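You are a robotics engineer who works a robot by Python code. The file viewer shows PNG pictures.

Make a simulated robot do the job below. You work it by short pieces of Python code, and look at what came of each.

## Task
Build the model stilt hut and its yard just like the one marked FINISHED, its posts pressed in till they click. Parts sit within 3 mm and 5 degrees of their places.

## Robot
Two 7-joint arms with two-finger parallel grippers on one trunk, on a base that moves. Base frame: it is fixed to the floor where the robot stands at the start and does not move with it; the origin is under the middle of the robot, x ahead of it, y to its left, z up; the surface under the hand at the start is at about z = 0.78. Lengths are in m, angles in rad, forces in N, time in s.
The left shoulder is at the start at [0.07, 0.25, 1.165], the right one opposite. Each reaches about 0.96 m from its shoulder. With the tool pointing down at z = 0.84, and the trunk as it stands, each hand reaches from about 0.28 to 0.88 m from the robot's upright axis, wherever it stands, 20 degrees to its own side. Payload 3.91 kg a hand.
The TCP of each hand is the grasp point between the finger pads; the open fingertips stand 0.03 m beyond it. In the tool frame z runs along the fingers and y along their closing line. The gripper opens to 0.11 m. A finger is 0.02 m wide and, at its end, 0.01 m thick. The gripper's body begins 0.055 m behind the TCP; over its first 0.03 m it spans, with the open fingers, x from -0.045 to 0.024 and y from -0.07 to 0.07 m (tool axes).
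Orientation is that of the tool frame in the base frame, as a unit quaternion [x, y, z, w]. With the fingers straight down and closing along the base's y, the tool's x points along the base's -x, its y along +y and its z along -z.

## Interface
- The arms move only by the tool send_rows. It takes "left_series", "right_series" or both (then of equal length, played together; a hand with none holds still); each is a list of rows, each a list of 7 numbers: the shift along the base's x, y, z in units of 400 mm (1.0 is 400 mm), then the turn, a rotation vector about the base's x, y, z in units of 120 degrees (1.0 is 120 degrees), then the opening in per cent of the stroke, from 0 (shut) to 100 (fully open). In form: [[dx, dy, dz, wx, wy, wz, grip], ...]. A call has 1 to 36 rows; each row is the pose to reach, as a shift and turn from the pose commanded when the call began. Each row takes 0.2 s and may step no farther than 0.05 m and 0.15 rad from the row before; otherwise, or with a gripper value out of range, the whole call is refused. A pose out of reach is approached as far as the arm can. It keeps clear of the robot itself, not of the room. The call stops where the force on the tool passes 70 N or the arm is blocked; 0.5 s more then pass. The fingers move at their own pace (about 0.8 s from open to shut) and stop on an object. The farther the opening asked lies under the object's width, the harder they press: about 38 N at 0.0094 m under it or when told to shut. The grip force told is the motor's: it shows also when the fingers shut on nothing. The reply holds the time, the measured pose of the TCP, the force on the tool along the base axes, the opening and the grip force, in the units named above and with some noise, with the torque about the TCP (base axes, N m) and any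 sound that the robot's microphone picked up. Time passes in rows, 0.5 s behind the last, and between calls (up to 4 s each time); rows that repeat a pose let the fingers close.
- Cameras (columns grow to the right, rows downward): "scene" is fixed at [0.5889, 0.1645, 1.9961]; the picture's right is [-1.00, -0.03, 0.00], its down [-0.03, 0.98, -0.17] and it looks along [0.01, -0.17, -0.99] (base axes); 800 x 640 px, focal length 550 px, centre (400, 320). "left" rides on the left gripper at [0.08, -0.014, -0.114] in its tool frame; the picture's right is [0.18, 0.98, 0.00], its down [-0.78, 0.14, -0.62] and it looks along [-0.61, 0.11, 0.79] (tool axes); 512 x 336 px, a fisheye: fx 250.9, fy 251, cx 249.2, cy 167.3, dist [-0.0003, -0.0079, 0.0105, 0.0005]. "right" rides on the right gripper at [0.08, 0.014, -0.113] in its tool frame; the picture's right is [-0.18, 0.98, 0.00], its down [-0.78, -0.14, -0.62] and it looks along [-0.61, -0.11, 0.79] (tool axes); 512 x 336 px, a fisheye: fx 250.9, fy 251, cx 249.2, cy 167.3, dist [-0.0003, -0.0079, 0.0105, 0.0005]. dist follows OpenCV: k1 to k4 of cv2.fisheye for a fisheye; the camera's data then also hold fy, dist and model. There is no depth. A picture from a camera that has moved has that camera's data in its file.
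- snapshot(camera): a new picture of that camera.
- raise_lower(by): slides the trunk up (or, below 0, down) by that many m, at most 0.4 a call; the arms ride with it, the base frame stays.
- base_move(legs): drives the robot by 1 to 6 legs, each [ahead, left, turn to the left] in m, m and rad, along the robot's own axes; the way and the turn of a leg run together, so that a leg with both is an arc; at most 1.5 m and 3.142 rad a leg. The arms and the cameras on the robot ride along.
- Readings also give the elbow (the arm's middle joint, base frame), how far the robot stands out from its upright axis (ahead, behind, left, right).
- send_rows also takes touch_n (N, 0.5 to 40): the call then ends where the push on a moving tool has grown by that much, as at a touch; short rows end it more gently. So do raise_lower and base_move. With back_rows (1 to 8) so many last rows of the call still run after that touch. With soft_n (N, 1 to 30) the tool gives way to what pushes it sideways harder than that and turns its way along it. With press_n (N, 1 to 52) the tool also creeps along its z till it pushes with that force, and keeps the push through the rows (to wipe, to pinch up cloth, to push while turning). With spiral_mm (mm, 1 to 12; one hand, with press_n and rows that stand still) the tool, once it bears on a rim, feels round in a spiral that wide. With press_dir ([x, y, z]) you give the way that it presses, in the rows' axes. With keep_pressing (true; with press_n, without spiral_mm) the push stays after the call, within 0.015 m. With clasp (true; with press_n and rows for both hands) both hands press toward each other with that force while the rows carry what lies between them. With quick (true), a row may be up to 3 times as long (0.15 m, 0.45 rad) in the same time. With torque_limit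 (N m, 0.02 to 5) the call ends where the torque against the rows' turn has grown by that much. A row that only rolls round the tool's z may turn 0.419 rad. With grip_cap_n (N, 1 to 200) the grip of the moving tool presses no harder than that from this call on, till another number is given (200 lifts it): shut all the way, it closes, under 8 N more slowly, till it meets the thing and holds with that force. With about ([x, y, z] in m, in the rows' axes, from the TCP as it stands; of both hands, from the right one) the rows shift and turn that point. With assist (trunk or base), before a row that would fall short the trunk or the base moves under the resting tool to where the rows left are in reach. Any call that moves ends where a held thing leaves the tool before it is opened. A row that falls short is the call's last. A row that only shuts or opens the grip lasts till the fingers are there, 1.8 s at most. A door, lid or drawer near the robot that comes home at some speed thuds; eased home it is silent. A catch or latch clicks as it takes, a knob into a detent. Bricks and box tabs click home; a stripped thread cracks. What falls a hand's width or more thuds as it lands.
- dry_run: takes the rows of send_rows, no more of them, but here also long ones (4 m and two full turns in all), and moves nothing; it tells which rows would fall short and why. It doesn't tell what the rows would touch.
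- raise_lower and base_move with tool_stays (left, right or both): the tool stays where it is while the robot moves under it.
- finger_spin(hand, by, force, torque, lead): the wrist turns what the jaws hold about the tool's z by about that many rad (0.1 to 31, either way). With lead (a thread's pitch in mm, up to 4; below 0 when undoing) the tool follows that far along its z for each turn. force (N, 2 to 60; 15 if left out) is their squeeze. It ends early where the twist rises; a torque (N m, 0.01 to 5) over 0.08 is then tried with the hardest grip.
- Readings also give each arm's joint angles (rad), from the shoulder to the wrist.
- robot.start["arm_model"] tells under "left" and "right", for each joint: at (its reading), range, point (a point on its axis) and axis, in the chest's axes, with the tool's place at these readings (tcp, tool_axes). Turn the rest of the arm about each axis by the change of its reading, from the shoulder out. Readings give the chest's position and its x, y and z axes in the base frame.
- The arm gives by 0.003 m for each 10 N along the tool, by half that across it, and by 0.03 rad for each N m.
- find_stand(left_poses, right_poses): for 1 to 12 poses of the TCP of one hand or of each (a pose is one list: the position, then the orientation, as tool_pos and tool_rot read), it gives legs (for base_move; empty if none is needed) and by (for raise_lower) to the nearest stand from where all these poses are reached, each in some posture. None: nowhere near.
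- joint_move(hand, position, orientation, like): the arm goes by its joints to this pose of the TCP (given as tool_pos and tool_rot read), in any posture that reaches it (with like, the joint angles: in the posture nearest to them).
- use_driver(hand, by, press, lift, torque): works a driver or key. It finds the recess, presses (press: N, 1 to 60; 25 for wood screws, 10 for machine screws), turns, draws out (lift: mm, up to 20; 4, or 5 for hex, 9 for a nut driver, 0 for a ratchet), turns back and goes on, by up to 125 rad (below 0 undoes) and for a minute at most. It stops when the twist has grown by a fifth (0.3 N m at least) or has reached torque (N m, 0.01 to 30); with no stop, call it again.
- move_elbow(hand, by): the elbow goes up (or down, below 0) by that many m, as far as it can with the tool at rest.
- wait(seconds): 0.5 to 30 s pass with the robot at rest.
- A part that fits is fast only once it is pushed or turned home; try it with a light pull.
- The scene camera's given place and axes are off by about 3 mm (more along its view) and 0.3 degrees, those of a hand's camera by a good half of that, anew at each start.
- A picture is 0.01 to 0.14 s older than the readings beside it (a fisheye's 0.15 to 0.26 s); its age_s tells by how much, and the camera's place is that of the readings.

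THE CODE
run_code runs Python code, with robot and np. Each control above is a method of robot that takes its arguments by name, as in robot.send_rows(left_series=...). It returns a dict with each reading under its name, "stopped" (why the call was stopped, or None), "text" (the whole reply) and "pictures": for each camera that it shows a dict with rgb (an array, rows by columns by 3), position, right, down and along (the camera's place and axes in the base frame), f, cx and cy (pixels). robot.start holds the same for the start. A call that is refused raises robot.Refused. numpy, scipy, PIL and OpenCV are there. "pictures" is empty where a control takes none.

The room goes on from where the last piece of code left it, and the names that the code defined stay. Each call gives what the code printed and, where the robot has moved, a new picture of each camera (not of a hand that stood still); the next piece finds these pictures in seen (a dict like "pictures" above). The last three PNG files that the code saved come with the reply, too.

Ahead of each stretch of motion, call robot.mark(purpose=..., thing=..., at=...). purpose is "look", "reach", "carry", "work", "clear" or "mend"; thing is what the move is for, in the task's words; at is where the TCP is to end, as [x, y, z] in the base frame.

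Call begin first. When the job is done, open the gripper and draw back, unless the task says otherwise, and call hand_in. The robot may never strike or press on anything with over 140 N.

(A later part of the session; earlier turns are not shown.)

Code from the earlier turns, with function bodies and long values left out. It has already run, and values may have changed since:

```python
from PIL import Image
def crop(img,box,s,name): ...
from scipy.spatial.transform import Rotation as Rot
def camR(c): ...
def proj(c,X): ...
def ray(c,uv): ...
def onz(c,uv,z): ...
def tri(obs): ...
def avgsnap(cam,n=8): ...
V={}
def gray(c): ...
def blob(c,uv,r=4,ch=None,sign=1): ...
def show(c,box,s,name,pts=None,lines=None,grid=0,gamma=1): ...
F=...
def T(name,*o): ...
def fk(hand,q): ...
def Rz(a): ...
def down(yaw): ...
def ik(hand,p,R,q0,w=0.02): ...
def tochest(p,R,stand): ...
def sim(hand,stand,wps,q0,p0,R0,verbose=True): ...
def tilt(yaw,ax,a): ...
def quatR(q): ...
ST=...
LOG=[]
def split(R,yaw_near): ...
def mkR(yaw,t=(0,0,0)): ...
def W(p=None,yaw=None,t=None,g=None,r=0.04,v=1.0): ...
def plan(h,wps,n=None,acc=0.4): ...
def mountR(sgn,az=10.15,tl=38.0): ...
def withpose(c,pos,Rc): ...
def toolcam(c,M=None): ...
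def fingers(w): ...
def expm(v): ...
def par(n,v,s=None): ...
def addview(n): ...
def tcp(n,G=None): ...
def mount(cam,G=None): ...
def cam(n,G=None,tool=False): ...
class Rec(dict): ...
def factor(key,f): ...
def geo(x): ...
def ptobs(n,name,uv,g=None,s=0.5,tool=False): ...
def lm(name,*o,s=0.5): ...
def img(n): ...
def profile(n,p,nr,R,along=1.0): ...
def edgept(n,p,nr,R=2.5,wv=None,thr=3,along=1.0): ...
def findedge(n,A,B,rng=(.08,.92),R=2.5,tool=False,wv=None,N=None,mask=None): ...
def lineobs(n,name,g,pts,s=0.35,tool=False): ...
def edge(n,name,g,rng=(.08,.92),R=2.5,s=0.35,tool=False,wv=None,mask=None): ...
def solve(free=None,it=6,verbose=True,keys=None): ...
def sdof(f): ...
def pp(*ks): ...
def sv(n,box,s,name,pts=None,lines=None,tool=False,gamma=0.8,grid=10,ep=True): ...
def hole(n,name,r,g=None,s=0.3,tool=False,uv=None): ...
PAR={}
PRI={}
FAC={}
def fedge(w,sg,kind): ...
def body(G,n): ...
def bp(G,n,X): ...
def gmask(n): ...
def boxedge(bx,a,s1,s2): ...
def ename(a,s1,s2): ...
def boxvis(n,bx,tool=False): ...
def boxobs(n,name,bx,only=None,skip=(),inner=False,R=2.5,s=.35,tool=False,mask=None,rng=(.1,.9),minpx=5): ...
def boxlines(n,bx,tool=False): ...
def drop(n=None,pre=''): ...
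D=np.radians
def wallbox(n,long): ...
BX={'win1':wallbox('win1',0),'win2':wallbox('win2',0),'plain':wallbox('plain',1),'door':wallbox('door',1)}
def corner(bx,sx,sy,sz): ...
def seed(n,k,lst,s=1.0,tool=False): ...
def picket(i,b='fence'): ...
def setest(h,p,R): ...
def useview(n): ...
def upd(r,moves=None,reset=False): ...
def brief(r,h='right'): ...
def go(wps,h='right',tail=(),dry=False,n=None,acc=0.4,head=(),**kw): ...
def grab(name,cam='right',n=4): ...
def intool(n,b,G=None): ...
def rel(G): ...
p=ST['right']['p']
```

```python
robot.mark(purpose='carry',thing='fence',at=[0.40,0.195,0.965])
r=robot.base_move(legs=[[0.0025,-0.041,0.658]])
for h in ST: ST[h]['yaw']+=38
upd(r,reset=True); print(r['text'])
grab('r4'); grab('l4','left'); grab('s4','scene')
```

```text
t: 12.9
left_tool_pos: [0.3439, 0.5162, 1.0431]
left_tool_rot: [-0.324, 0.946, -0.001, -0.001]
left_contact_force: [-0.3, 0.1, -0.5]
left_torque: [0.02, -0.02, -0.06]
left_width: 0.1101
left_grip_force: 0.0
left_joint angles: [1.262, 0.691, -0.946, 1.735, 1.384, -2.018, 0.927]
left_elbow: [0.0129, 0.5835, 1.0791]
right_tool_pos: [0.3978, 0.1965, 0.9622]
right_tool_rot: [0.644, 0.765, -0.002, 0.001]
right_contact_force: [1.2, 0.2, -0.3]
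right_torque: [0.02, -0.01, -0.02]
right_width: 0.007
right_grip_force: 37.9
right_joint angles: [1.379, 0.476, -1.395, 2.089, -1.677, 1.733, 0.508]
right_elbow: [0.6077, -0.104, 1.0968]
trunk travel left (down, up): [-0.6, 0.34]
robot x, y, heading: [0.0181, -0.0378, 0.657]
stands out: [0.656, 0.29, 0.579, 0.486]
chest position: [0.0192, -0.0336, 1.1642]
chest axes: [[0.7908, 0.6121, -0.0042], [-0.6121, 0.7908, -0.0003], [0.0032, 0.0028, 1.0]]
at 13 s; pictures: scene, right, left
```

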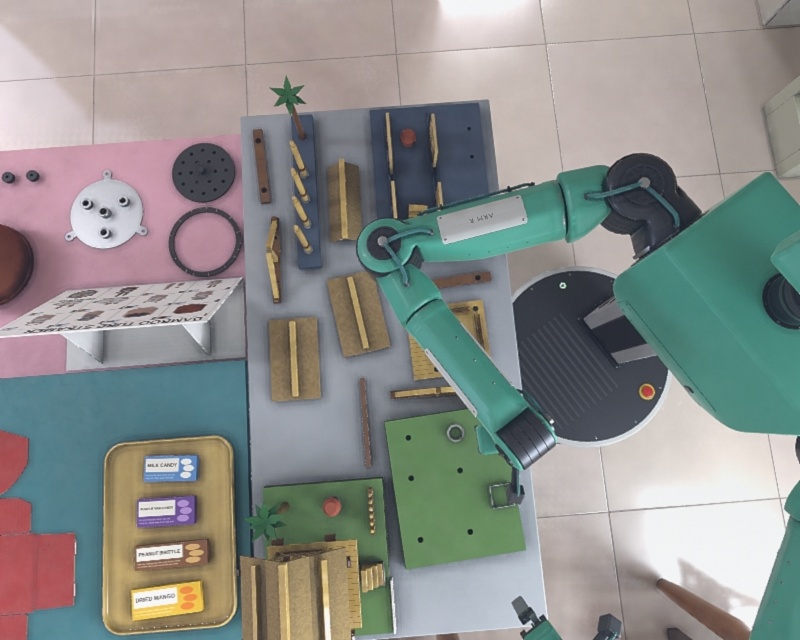

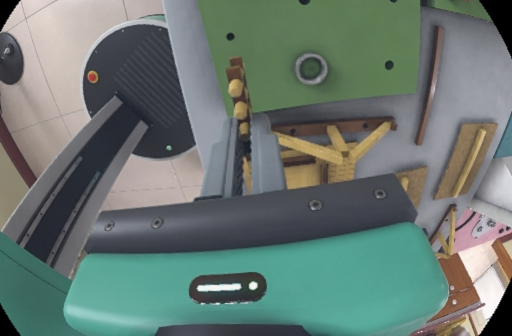

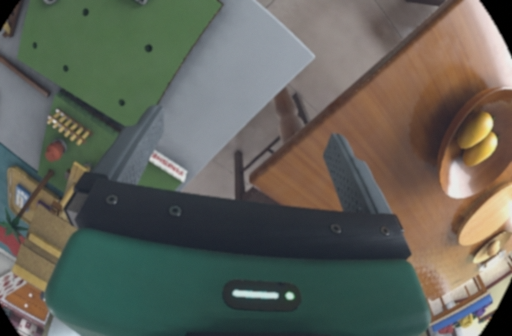

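```python
for k in F:
    for kk in list(FAC):
        if kk[1]==k: FAC.pop(kk)
    print(k,PAR.pop(k)); PRI.pop(k)
par('M',[.497,.349,.806,0,0,D(10.6)],[1,1,1,1e-4,1e-4,1]); par('ab',[.052,.062],[.003,.003])
par('fh',[-.134,-.128],[.01,.01]); par('ph',[.047,-.143],[.01,.01]); par('ring',[-.054,-.143,.006],[.01,.01,.004])
def Mp(G,x,y,z=0): return bp(G,'M',[x,y,z])
HO={'FR':(-1,-1),'BR':(1,-1),'BL':(1,1),'FL':(-1,1)}
GH={k:(lambda G,s=s:Mp(G,s[0]*G['ab'][0],s[1]*G['ab'][1])) for k,s in HO.items()}
GH['f1']=lambda G:Mp(G,G['fh'][0],G['fh'][1]-2.5*G['fpitch'][0]); GH['f2']=lambda G:Mp(G,G['fh'][0],G['fh'][1]+2.5*G['fpitch'][0]); GH['palm']=lambda G:Mp(G,*G['ph'])
par('pl',[-.156,-.19,.092,.108],[.02]*4)
BX['plate']=lambda G:(*body(G,'M'),np.r_[G['pl'][:2],G['tab'][0]-G['M'][2]],np.r_[G['pl'][2:],0])
par('floor',[.467,-.005,.786,0,0,D(189)],[1,1,1,1e-4,1e-4,1])
GF={k:(lambda G,s=s:bp(G,'floor',[s[0]*G['ab'][0],s[1]*G['ab'][1],0])) for k,s in HO.items()}
par('beam1',[.483,-.133,.788,0,0,D(10)],[1,1,1,1e-4,1e-4,1]); par('beam2',[.929,-.398,.788,0,0,D(98)],[1,1,1,1e-4,1e-4,1])
GB={b+s:(lambda G,b=b,k=k:bp(G,b,[k*G['ab'][1],0,0])) for b in('beam1','beam2') for s,k in(('+',1),('-',-1))}
def holes(n,GG,ks,dia=.0115,pre='h',s=.3,uvs={}):
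    c=cam(n)
    for k in ks:
        X=GG[k](PAR); d=.0075 if k in('f1','f2') else dia; rad=d/2/np.linalg.norm(X-c['position'])*c['f']
        e,dd=hole(n,pre+k,rad*1.15+1.3,GG[k],s,uv=uvs.get(k)); print('  ',n,k,e.round(1),'dia %.1f'%(dd*np.linalg.norm(X-c['position'])/c['f']*1000),end=';')
    print()
holes('scene0',GH,['f1','f2','FR']); holes('s4',GH,['FR','BR','BL','FL','palm']); holes('right0',GH,['f1','FR','BR','palm']); holes('left0',GH,['palm','BR','BL'])
holes('r4',GH,['f2','palm'],uvs={'f2':(230.5,36.5),'palm':(389,65)}); holes('l4',GH,['BL','FL','BR','FR','palm'],uvs={'BL':(122,102.5),'FL':(149,48),'BR':(66,68),'FR':(86,12.5),'palm':(35,45.5)})
holes('scene0',GF,list(HO),pre='fl'); holes('right0',GF,list(HO),pre='fl'); holes('r3',GF,['BR','FL'],pre='fl')
holes('scene0',GB,list(GB),pre=''); holes('right0',GB,['beam1+','beam1-'],pre=''); holes('left0',GB,['beam1+','beam2+'],pre=''); holes('r3',GB,['beam1+'],pre='')
solve(it=8); pp('M','ab','fh','ph','floor','beam1','beam2','he:right','he:left','he:scene','T:r4','T:r3','T:l4')
sv('r4',(150,0,512,220),3.8,'a.png',pts=[g(PAR) for g in GH.values()],lines=boxlines('r4',BX['plate']))
sv('s4',(350,370,550,590),5,'b.png',pts=[g(PAR) for g in GH.values()],lines=boxlines('s4',BX['plate']))
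sv('l4',(0,0,330,290),3.5,'c.png',pts=[g(PAR) for g in GH.values()],lines=boxlines('l4',BX['plate']))
```

```text
fence1 [0.3924 0.1688 0.8057]
postFR [0.4561 0.2801 0.8043]
palm [0.5664 0.2166 0.804 ]
postBR [0.5582 0.2996 0.804 ]
beam1a [ 0.5418 -0.1195  0.7888]
beam1b [ 0.4199 -0.1414  0.7877]
fl1 [ 0.5265 -0.055   0.7835]
fl2 [ 0.4246 -0.0702  0.7833]
fl3 [0.4052 0.0515 0.7848]
fl4 [0.5075 0.067  0.7845]
   scene0 f1 [1.3 2.3] dia 7.6;   scene0 f2 [1.  2.2] dia 7.8;   scene0 FR [0.4 0.7] dia 11.8;
   s4 FR [0.4 0.7] dia 11.7;   s4 BR [0.5 0.6] dia 11.6;   s4 BL [0.4 0.5] dia 12.1;   s4 FL [0.2 0.6] dia 12.2;   s4 palm [ 1.3 -0.4] dia 11.4;
   right0 f1 [ 1.3 -1.4] dia 7.4;   right0 FR [-0.  -0.8] dia 10.2;   right0 BR [ 0.1 -0.9] dia 9.5;   right0 palm [-0.4 -1.8] dia 10.0;
   left0 palm [ 0.1 -2.4] dia 11.5;   left0 BR [ 1.4 -0.8] dia 11.3;   left0 BL [ 1.3 -0.5] dia 11.0;
   r4 f2 [-0.   0.2] dia 8.3;   r4 palm [0.2 0.2] dia 11.1;
   l4 BL [-0.1  0.2] dia 10.4;   l4 FL [-0.3  0.4] dia 11.0;   l4 BR [-0.2  0.5] dia 10.5;   l4 FR [-0.2 -0.2] dia 11.1;   l4 palm [-0.1 -0.1] dia 10.4;
   scene0 FR [0.4 1.2] dia 12.4;   scene0 BR [0.3 1.6] dia 12.2;   scene0 BL [0.2 2.1] dia 12.6;   scene0 FL [0.5 1.5] dia 11.7;
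   right0 FR [ 0.7 -0.9] dia 12.4;   right0 BR [ 1.3 -0.3] dia 12.2;   right0 BL [ 1.9 -0.7] dia 13.2;   right0 FL [ 1.2 -1.5] dia 12.1;
   r3 BR [-2.2 -1.6] dia 12.6;   r3 FL [-2.7 -1.7] dia 12.6;
   scene0 beam1+ [1.1 1.1] dia 11.7;   scene0 beam1- [0.9 1.1] dia 11.8;   scene0 beam2+ [1.3 1. ] dia 12.7;   scene0 beam2- [-1.   1.1] dia 13.4;
   right0 beam1+ [ 1.6 -1.3] dia 11.7;   right0 beam1- [ 1.3 -1.4] dia 12.8;
   left0 beam1+ [ 0.7 -1.2] dia 11.2;   left0 beam2+ [ 2.4 -0.2] dia 17.0;
   r3 beam1+ [-2.1 -0.5] dia 11.8;
factors 107 rms 0.53 worst [(('left0', 'beam2+'), 2.3), (('r2', 'door:x+y-'), 1.7)]
  M [ 0.4958  0.35    0.8054  0.     -0.      0.1823] +- [0.71 0.84 1.19 0.1  0.1  2.42]
  ab [0.0518 0.0618] +- [0.15 0.15]
  fh [-0.1344 -0.125 ] +- [0.5  0.55]
  ph [ 0.0448 -0.1445] +- [0.43 0.44]
  floor [ 0.466  -0.0017  0.785  -0.     -0.      3.295 ] +- [0.47 0.54 1.21 0.1  0.1  2.45]
  beam1 [ 0.4808 -0.1304  0.7897  0.     -0.      0.1788] +- [0.47 0.55 1.33 0.1  0.1  4.49]
  beam2 [ 0.9304 -0.3966  0.784   0.      0.      1.7481] +- [1.43 1.78 3.01 0.1  0.1  8.35]
  he:right [-0.001   0.0015 -0.0004 -0.0004  0.0001  0.003 ] +- [0.61 0.32 0.86 1.56 1.9  1.35]
  he:left [0.0012 0.0002 0.0009 0.0012 0.0014 0.004 ] +- [1.06 1.04 1.11 1.92 2.49 1.66]
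  he:scene [-0.0011  0.0027 -0.0008  0.0013  0.0017  0.0013] +- [2.53 2.26 1.77 1.87 2.14 1.23]
  T:r4 [ 0.398   0.1961  0.9629 -0.0001 -0.0003 -0.0003] +- [0.54 0.59 0.62 1.47 1.44 1.41]
  T:r3 [ 0.4453 -0.0499  0.9633  0.      0.     -0.0003] +- [0.53 0.49 0.59 1.43 1.44 1.36]
  T:l4 [0.344  0.5168 1.0432 0.0003 0.0004 0.    ] +- [0.61 0.61 0.65 1.38 1.41 1.34]
at 13 s; pictures: a.png, b.png, c.png
```

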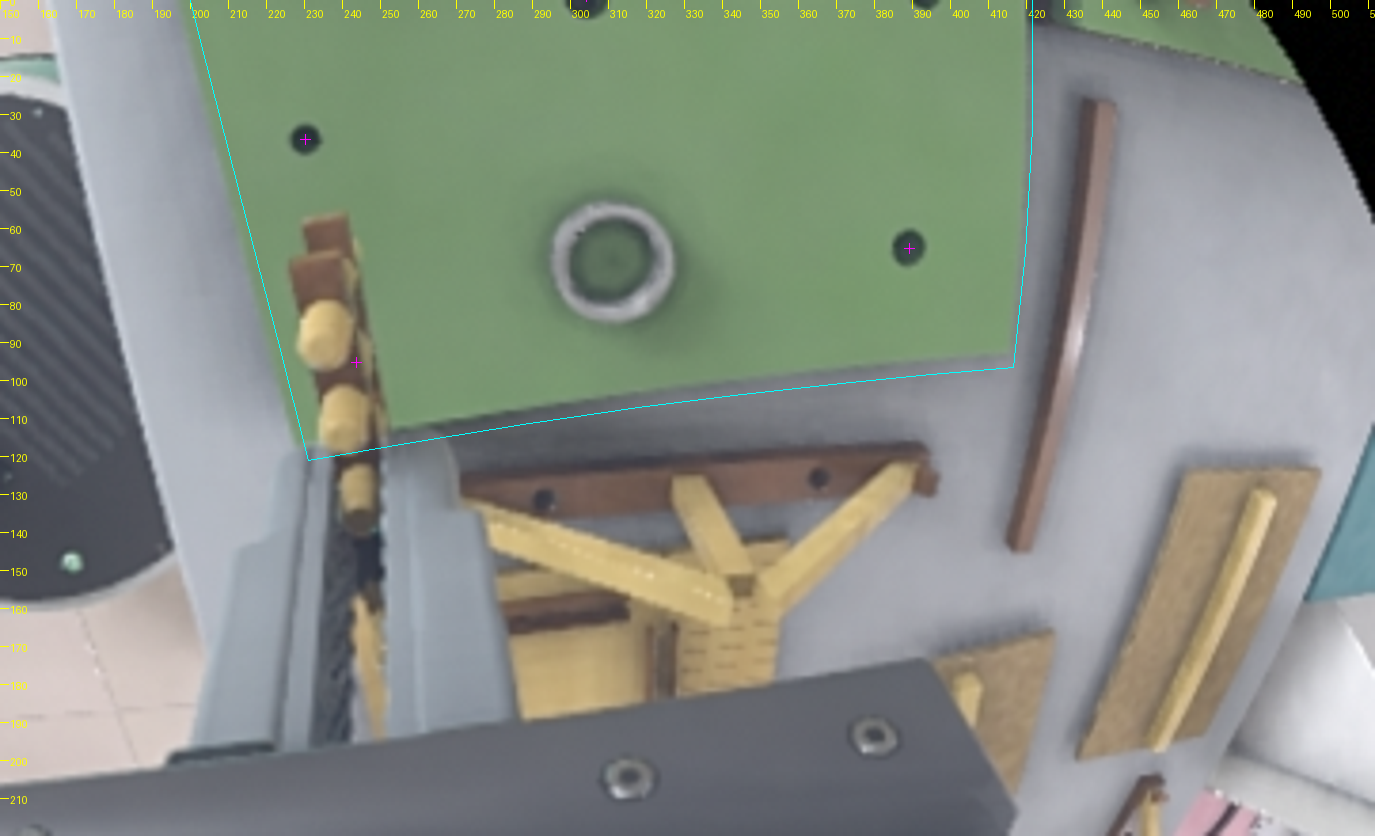

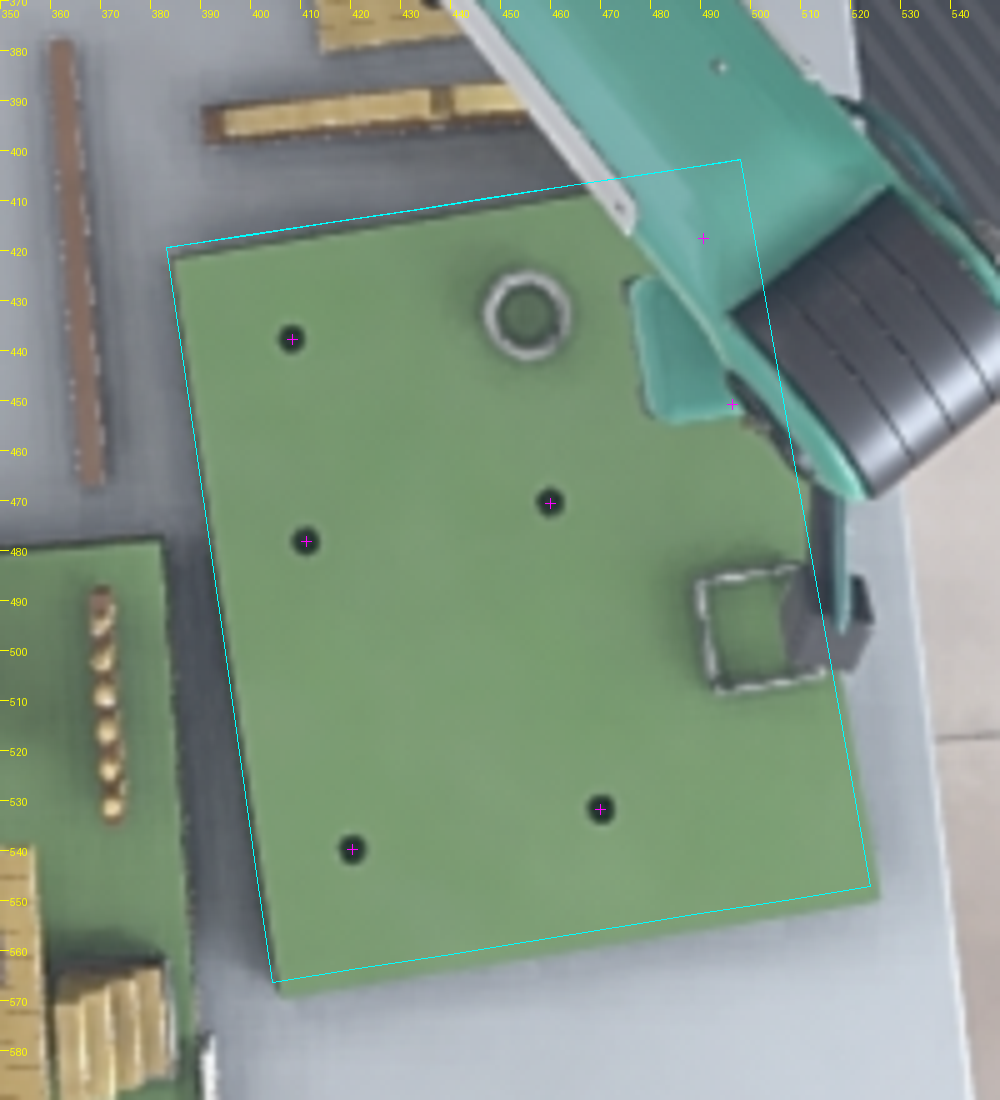

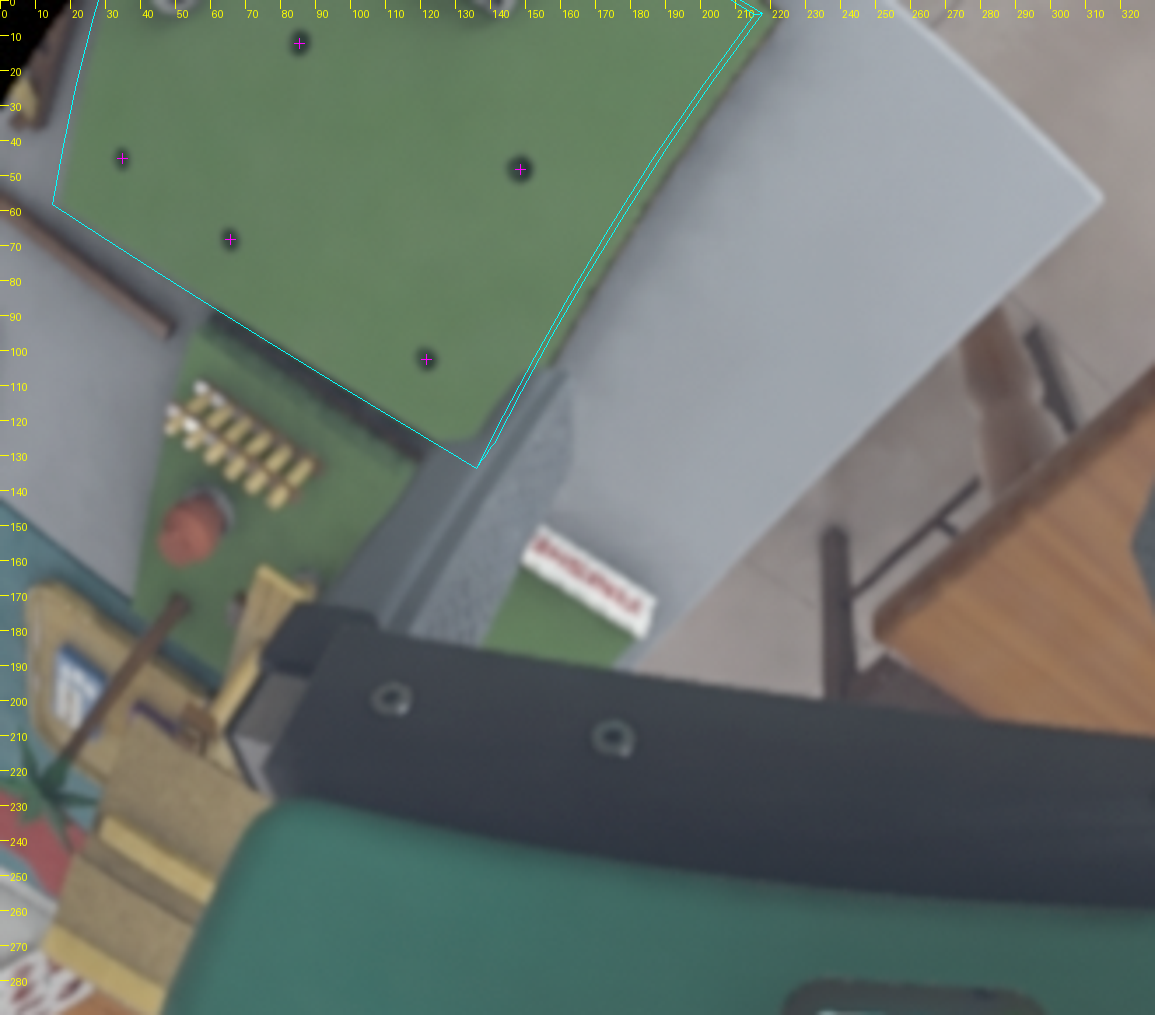

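```python
FAC.pop(('left0','beam2+'))
seed('s4','plate',[((1,-1,1),(384.8,422)),((1,1,1),(406.3,569.3)),((-1,1,1),(525.8,549.6))],s=2)
solve(free=['pl']); drop(pre='seed')
for it in range(2):
    boxobs('s4','plate',BX['plate'],only=['x+z+','y+z+'],R=1.8,s=.4); boxobs('s4','plate',BX['plate'],only=['y-z+'],R=1.8,rng=(.4,.95),s=.4)
    boxobs('scene0','plate',BX['plate'],only=['x-z+'],R=1.8,s=.4)
    boxobs('r4','plate',BX['plate'],only=['x+z+','y-z+','x-z+'],R=3,rng=(.03,.97),mask=lambda p:not(222<p[0]<256 and p[1]>50))
    boxobs('l4','plate',BX['plate'],only=['x+z+','y-z+'],R=3)
    solve()
pp('pl','M','fh','T:r4')
def hutwire():
    L=[]; a,b=PAR['ab']
    for sx,sy in HO.values(): L.append([Mp(PAR,sx*a,sy*b,0),Mp(PAR,sx*a,sy*b,.15)])
    L.append([Mp(PAR,x,y,.06) for x,y in((-.103,-.08),(.07,-.08),(.07,.08),(-.103,.08),(-.103,-.08))])
    for y in(-.09,.09): L.append([Mp(PAR,-.1,y,.16),Mp(PAR,0,y,.235),Mp(PAR,.1,y,.16)])
    L.append([Mp(PAR,0,-.09,.25),Mp(PAR,0,.09,.25)]); L.append([GH['f1'](PAR),GH['f2'](PAR)]); L.append([GH['palm'](PAR),GH['palm'](PAR)+[0,0,.17]])
    L+= [[np.array(x)+[.268,.16,0] for x in l] for l in L[:8]]
    return L
def leftpose(cp,az,up,roll=0):
    d=np.array([np.cos(D(az)),np.sin(D(az)),0]); t=np.cross([0,0,-1.],d)*D(90+up); R=mkR(az+roll,t); return np.array(cp)-R@mount('left')[0],R,t
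cp=[.255,.645,1.035]; pL,RL,tL=leftpose(cp,-54,4)
cs=withpose(V['l4'],cp,mount('left')[1]@RL.T); show(cs,(0,0,512,336),2.5,'a.png',lines=hutwire())
print(pL,tL)
stand=(0.0147,-0.0345,37.7,0)
sim('left',stand,[('park',pL,RL)],LOG[-1]['left_joint angles'],ST['left']['p'],ST['left']['R'])
go([W(pL,-54,tL)],h='left',dry=True)
```

```text
factors 3 rms 0.08 worst []
factors 115 rms 0.44 worst [(('r2', 'door:x+y-'), 1.7)]
factors 115 rms 0.44 worst [(('r2', 'door:x+y-'), 1.7)]
  pl [-0.1592 -0.1846  0.0901  0.1148] +- [0.51 0.5  0.4  0.65]
  M [0.4959 0.3502 0.8051 0.     0.     0.1832] +- [0.69 0.83 1.16 0.1  0.1  1.99]
  fh [-0.1345 -0.1249] +- [0.45 0.48]
  T:r4 [ 0.398   0.1962  0.963   0.0001 -0.0005 -0.0004] +- [0.54 0.58 0.58 1.46 1.41 1.36]
[0.329  0.5669 1.1233] [-1.3273 -0.9643 -0.    ]
  park     [ 0.71  0.59 -0.1   1.45  2.24 -1.54 -1.01] err 0.0000 elbow [-0.04  0.52  0.93]
19 rows: every row is in reach
at 13 s; pictures: scene, a.png
```

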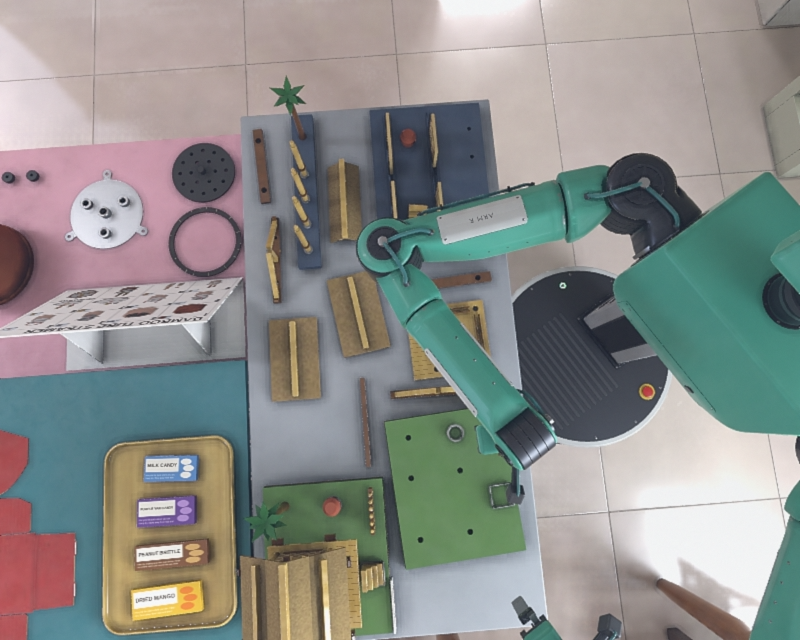

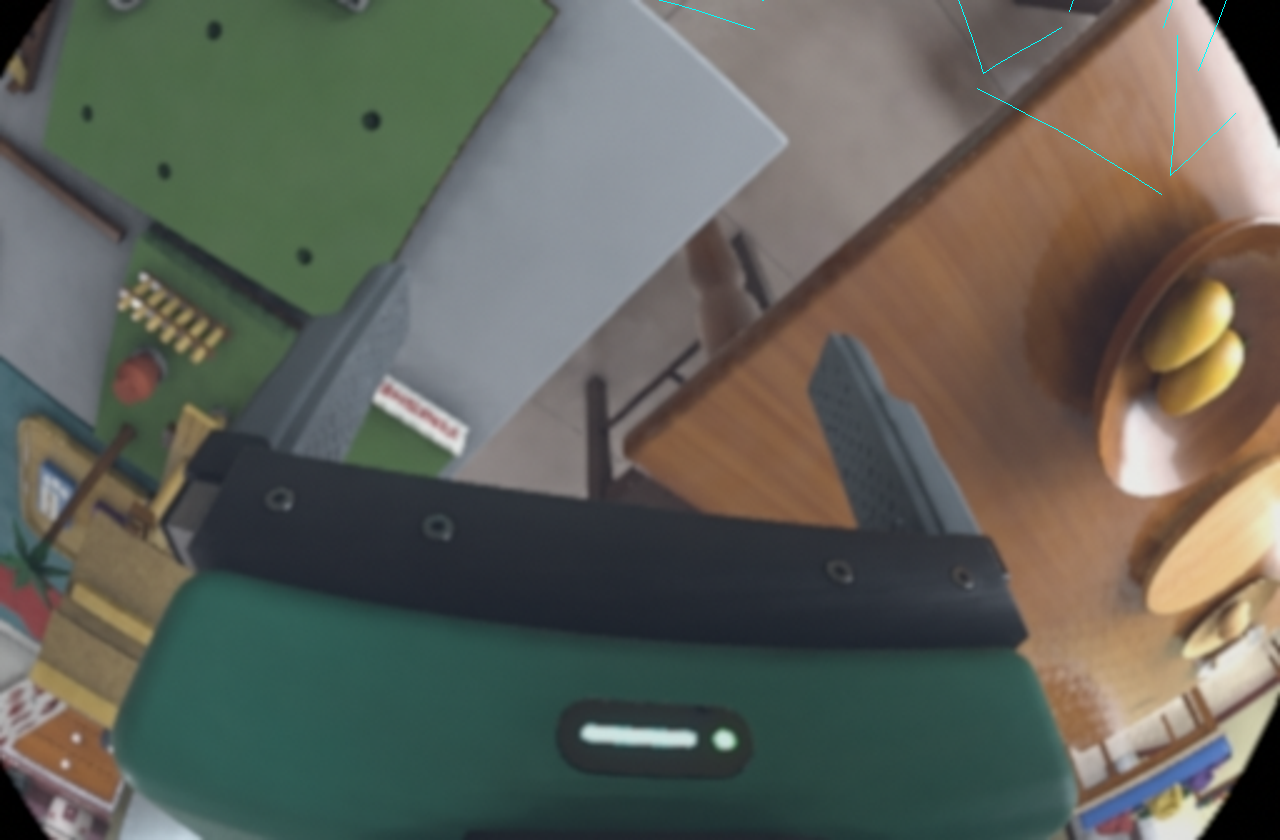

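```python
ims=[]
for cp,az,up,roll in (([.26,.635,1.03],-42,-39,0),([.27,.62,1.02],-44,-40,-8)):
    pL,RL,tL=leftpose(cp,az,up,roll)
    cs=withpose(V['l4'],cp,mount('left')[1]@RL.T); show(cs,(0,0,512,240),2.5,'a.png',lines=hutwire()); ims.append(Image.open('a.png').rotate(180))
    print(pL,tL,[ (pL+RL@np.array([0,s*.065,.03])).round(3) for s in(-1,1)])
    sim('left',stand,[('park',pL,RL)],LOG[-1]['left_joint angles'],ST['left']['p'],ST['left']['R'])
Image.fromarray(np.vstack([np.array(i) for i in ims])).save('a.png')
```

```text
[0.3721 0.5529 1.0218] [-0.5956 -0.6615 -0.    ] [array([0.346, 0.489, 1.003]), array([0.433, 0.586, 1.003])]
  park     [ 0.89  0.79 -0.59  1.59  1.76 -1.41 -0.84] err 0.0000 elbow [-0.07  0.57  1.  ]
[0.3717 0.5254 1.0102] [-0.6062 -0.6277 -0.    ] [array([0.339, 0.467, 0.984]), array([0.437, 0.552, 0.998])]
  park     [ 0.87  0.79 -0.62  1.65  1.75 -1.39 -0.96] err 0.0000 elbow [-0.07  0.56  0.99]
at 13 s; pictures: a.png
```

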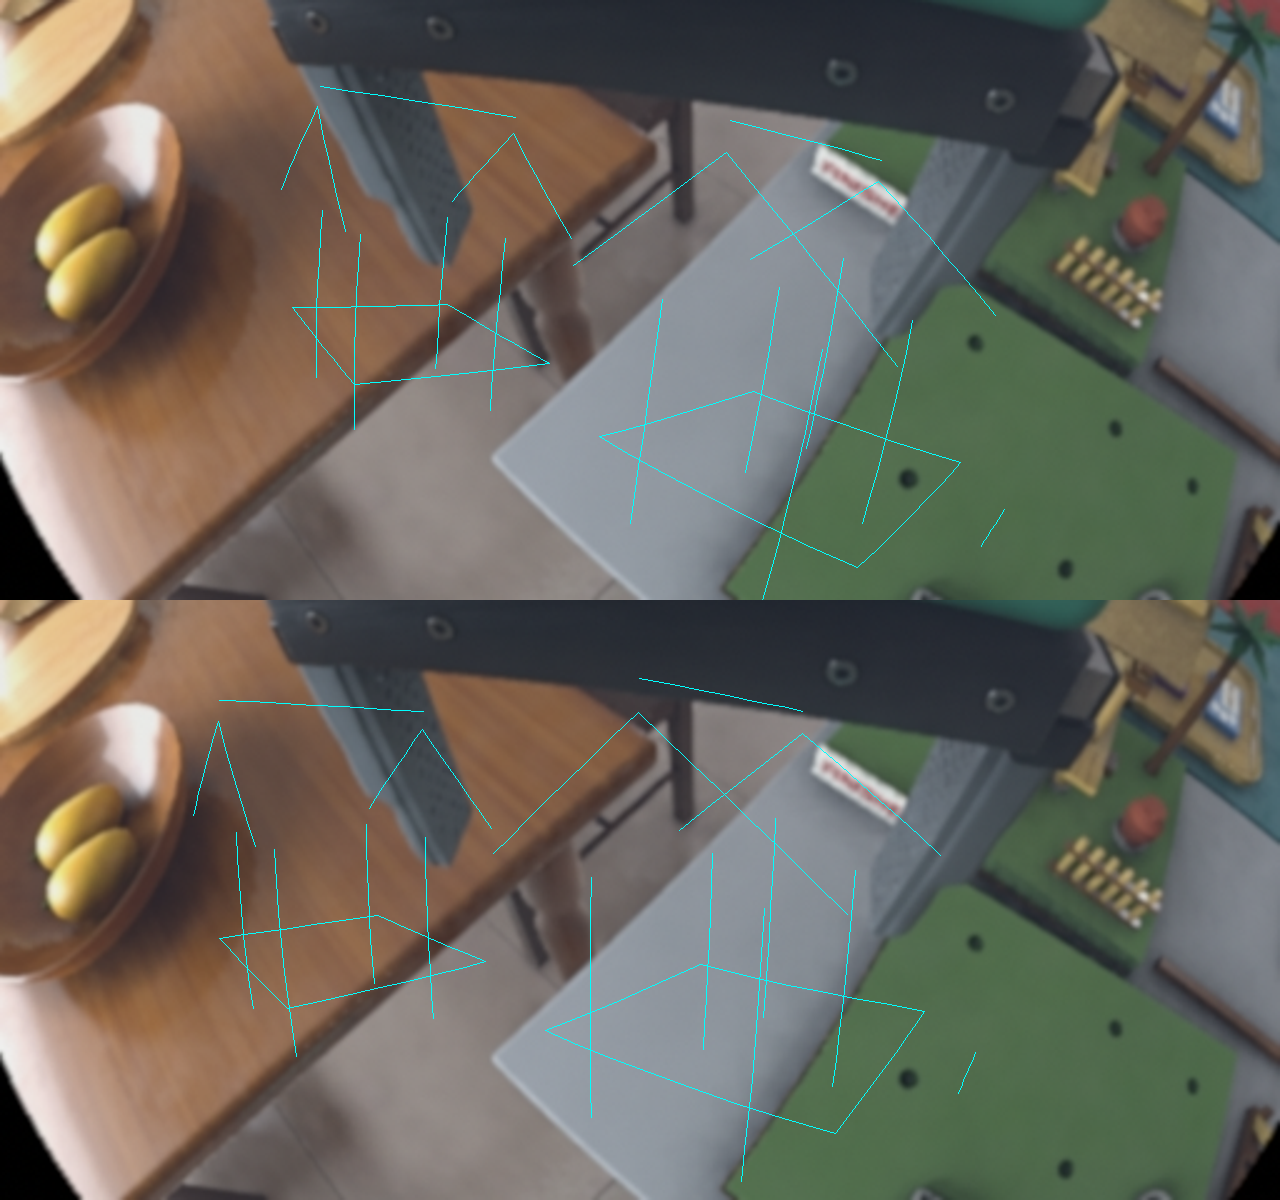

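```python
def go2(wl,wr,acc=.3,**kw):
    n=max(len(plan('left',wl,None,acc)[0]),len(plan('right',wr,None,acc)[0]))
    (a,ka),(b,kb)=plan('left',wl,n,acc),plan('right',wr,n,acc)
    r=robot.send_rows(left_series=a,right_series=b,**kw); ST['left']['g']=a[-1][6]; ST['right']['g']=b[-1][6]
    upd(r,{'left':(a[-1],ka[3]),'right':(b[-1],kb[3])}); brief(r,'left'); brief(r,'right'); return r
useview('r4'); useview('l4')
pL,RL,tL=leftpose([.275,.648,1.03],-47,-39,-5); print(pL)
MY=np.degrees(PAR['M'][5])
fc=Mp(PAR,*PAR['fh']); Rt=down(MY-90); tgt=fc+[0,0,.025]-Rt@np.array([-0.0008,0.0,0.0527]); print(tgt)
robot.mark(purpose='carry',thing='fence',at=[float(x) for x in tgt])
r=go2([W(pL,-52,tL)],[W(tgt,MY-90,(0,0,0))])
grab('r5'); grab('l5','left',8); grab('s5','scene')
def svl(n,box,s,name,**k):
    sv(n,box,s,name,grid=0,**k); im=Image.open(name).rotate(180)
    from PIL import ImageDraw
    d=ImageDraw.Draw(im); g=10 if s>=4 else 20
    for x in range(-(-box[0]//g)*g,box[2],g): X=(box[2]-x)*s; d.line([X,0,X,8],fill=(255,255,0)); d.text((X+2,8),str(x),fill=(255,255,0))
    for y in range(-(-box[1]//g)*g,box[3],g): Y=(box[3]-y)*s; d.line([0,Y,8,Y],fill=(255,255,0)); d.text((10,Y-4),str(y),fill=(255,255,0))
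    im.save(name)
svl('l5',(60,0,460,230),3.5,'a.png',pts=[g(PAR) for g in GH.values()])
sv('r5',(150,0,512,220),3.8,'b.png',pts=[g(PAR) for g in GH.values()],lines=boxlines('r5',BX['plate']))
```

```text
[0.3747 0.5512 1.0225]
[0.3862 0.2037 0.8828]
t 17.3 stop: None | est [0.3747 0.5512 1.0225] -52.00 read [0.3742 0.5512 1.0228] yaw -52.05 tilt [-37.33 -34.89] 
    F [0.9, -0.5, 0.4] Tq [0.04, -0.03, 0.01] w 0.1101 gf 0.0 q [0.976, 0.841, -0.721, 1.571, 1.881, -1.386, -1.014] elb [-0.0711, 0.5786, 1.0246]
t 17.3 stop: None | est [0.3862 0.2037 0.8828] -79.51 read [0.3862 0.2044 0.8824] yaw -79.86 tilt [0.07 0.09] 
    F [0.8, -0.2, -0.9] Tq [-0.02, 0.02, 0.0] w 0.007 gf 37.9 q [1.258, 0.454, -1.503, 2.054, -1.855, 1.634, 0.489] elb [0.5977, -0.1019, 1.0549]
at 17 s; pictures: scene, right, left, a.png, b.png
```

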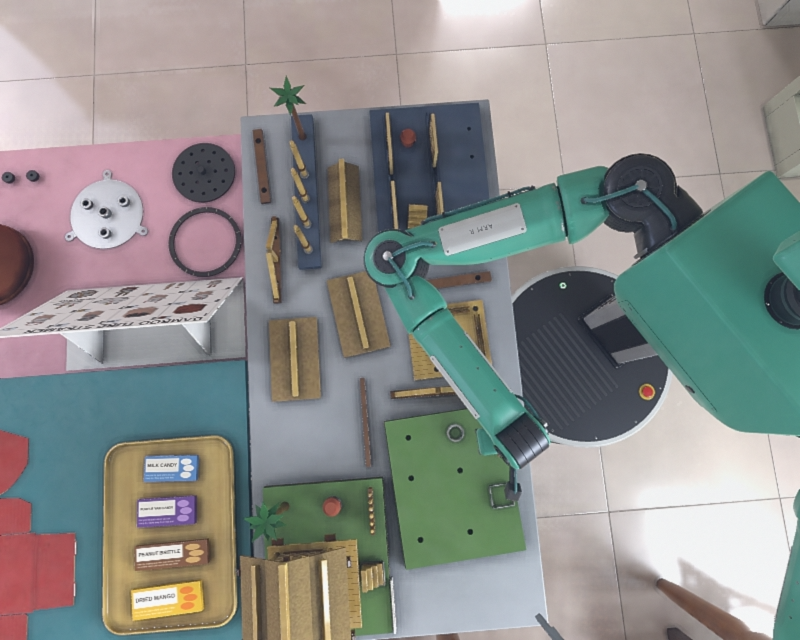

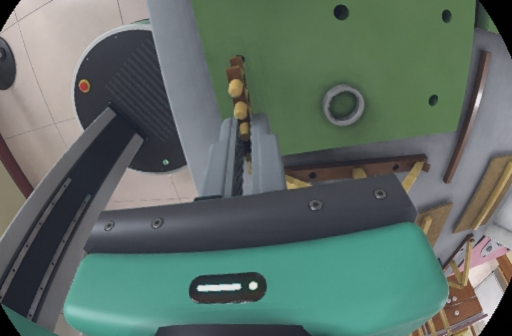

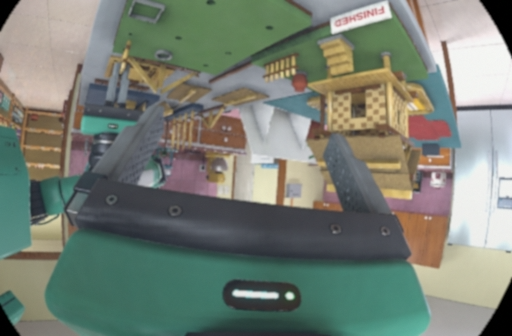

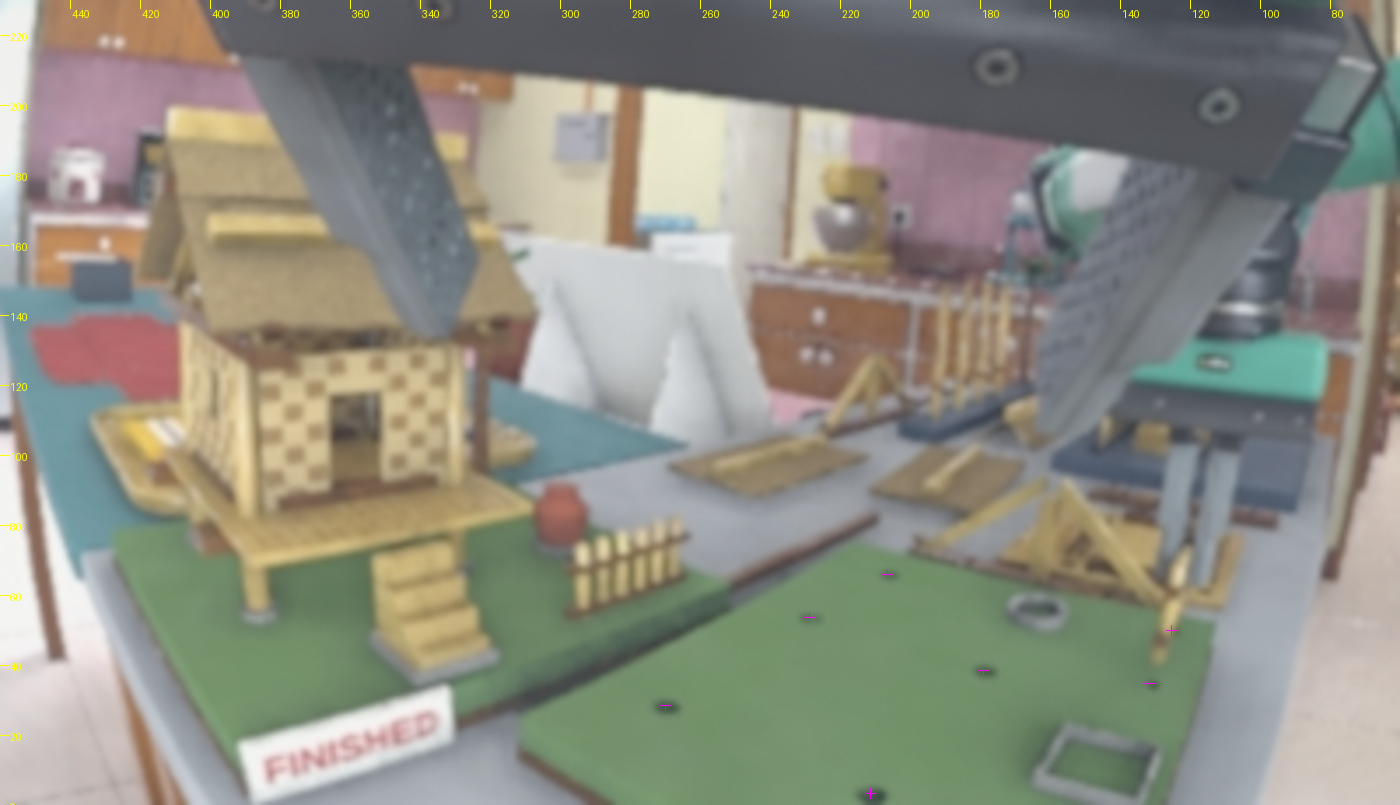

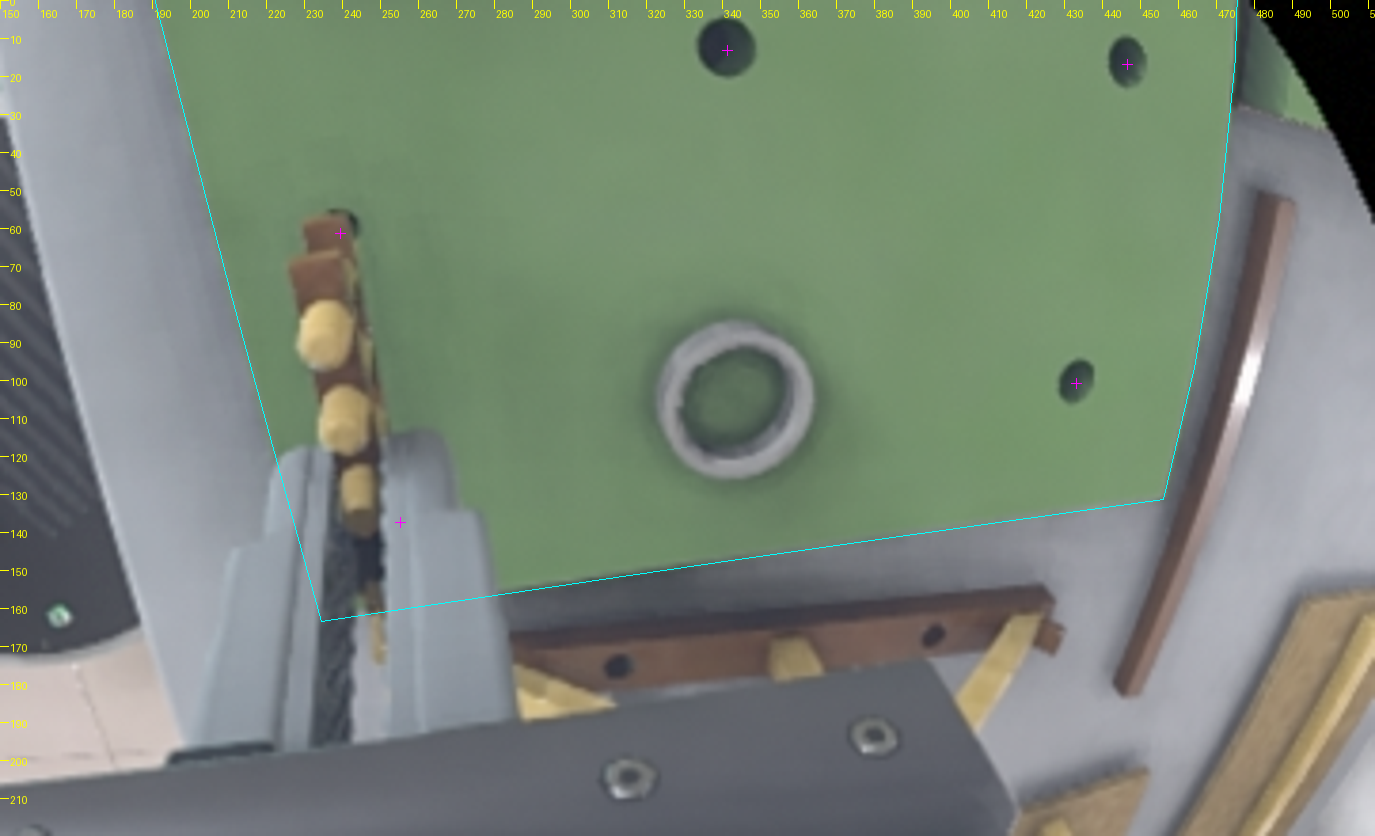

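```python
def platefit(n,hs,es,mask=None,R=3):
    for it in range(2):
        holes(n,GH,hs)
        if es: boxobs(n,'plate',BX['plate'],only=es,R=R if it==0 else 2,rng=(.03,.97),mask=mask)
        solve(free=['T:'+n],verbose=False)
platefit('r5',['FR','BR','palm'],['x+z+','y-z+','x-z+'],mask=lambda p:not(222<p[0]<256 and p[1]>50))
platefit('l5',['FR','BR','BL','palm','f2'],['x+z+','x-z+'],mask=lambda p:p[1]>4 and not (225<p[0]<310 and False))
solve(); pp('M','fh','ab','T:r5','T:l5','he:right','he:left','fence')
def relM(n,X,G=None):
    G=G or PAR; p,R=tcp(n,G); q,Q=body(G,'M'); return Q.T@(p+R@np.array(X)-q)
fp,fR=intool('r2','fence'); print(fp)
for s,k in((1,'f2'),(-1,'f1')):
    print(k,sdof(lambda G:relM('r5',intool('r2','fence',G)[0]*[1,0,0]+[s*.035,0,.0527],G)-[G['fh'][0],G['fh'][1]+s*.035,0]))
p,R=tcp('r5'); print(split(R,-80),np.degrees(PAR['M'][5]))
pts=[p+R@np.array([fp[0]+s*.035,0,z]) for s in(1,-1) for z in(.0123,.0527,.0647)]
svl('l5',(105,20,150,90),14,'a.png',pts=pts+[GH['f1'](PAR),GH['f2'](PAR)])
svl('l5',(290,30,430,205),6,'b.png',ep=False)
sv('r5',(210,45,280,145),10,'c.png',pts=pts+[GH['f2'](PAR)])
```

```text
r5 FR [-0.5 -1. ] dia 11.8;   r5 BR [-0.3 -1. ] dia 10.7;   r5 palm [-0.2 -0.9] dia 10.1;
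   r5 FR [-0.1 -0. ] dia 11.8;   r5 BR [-0.1 -0.1] dia 10.7;   r5 palm [-0.1 -0.1] dia 10.0;
   l5 FR [-0.6 -0.5] dia 8.7;   l5 BR [-0.2 -0.5] dia 9.4;   l5 BL [-0.4 -0.5] dia 8.8;   l5 palm [-0.9 -0.2] dia 9.0;   l5 f2 [-0.7 -0. ] dia 7.0;
   l5 FR [ 0.1 -0.3] dia 8.7;   l5 BR [ 0.3 -0.2] dia 9.4;   l5 BL [ 0.1 -0.1] dia 8.8;   l5 palm [-0.3  0. ] dia 9.1;   l5 f2 [0.1 0.2] dia 7.0;
factors 128 rms 0.53 worst [(('l5', 'plate:x-z+'), 2.4), (('l5', 'plate:x+z+'), 1.9), (('r2', 'door:x+y-'), 1.7)]
  M [ 0.4955  0.351   0.8041  0.     -0.      0.1842] +- [0.49 0.6  0.85 0.1  0.1  1.64]
  fh [-0.1348 -0.1251] +- [0.34 0.41]
  ab [0.0519 0.0619] +- [0.12 0.13]
  T:r5 [ 0.3859  0.2038  0.8826  0.0001  0.0003 -0.0002] +- [0.41 0.46 0.48 1.42 1.36 1.29]
  T:l5 [ 0.3747  0.5506  1.0233  0.0004 -0.0001  0.0003] +- [0.61 0.62 0.59 1.35 1.36 1.33]
  he:right [-0.001   0.0015 -0.0004  0.0001  0.0011  0.0026] +- [0.58 0.3  0.8  1.46 1.74 1.21]
  he:left [0.0008 0.0011 0.0021 0.001  0.0031 0.0019] +- [0.92 0.87 0.98 1.68 2.09 1.49]
  fence [ 0.4414 -0.4608  0.8408 -0.      0.0002  1.6764] +- [ 0.47  0.84  1.5  30.    2.97  5.85]
[-0.0005  0.0005  0.0115]
f2 (array([0.0003, 0.0001, 0.0259]), array([0.0003, 0.0007, 0.0008]))
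f1 (array([-0.0003,  0.0001,  0.0257]), array([0.0003, 0.0007, 0.0008]))
(np.float64(-79.89791325002682), array([0.0024, 0.0021, 0.    ])) 10.553696982345475
at 17 s; pictures: a.png, b.png, c.png
```

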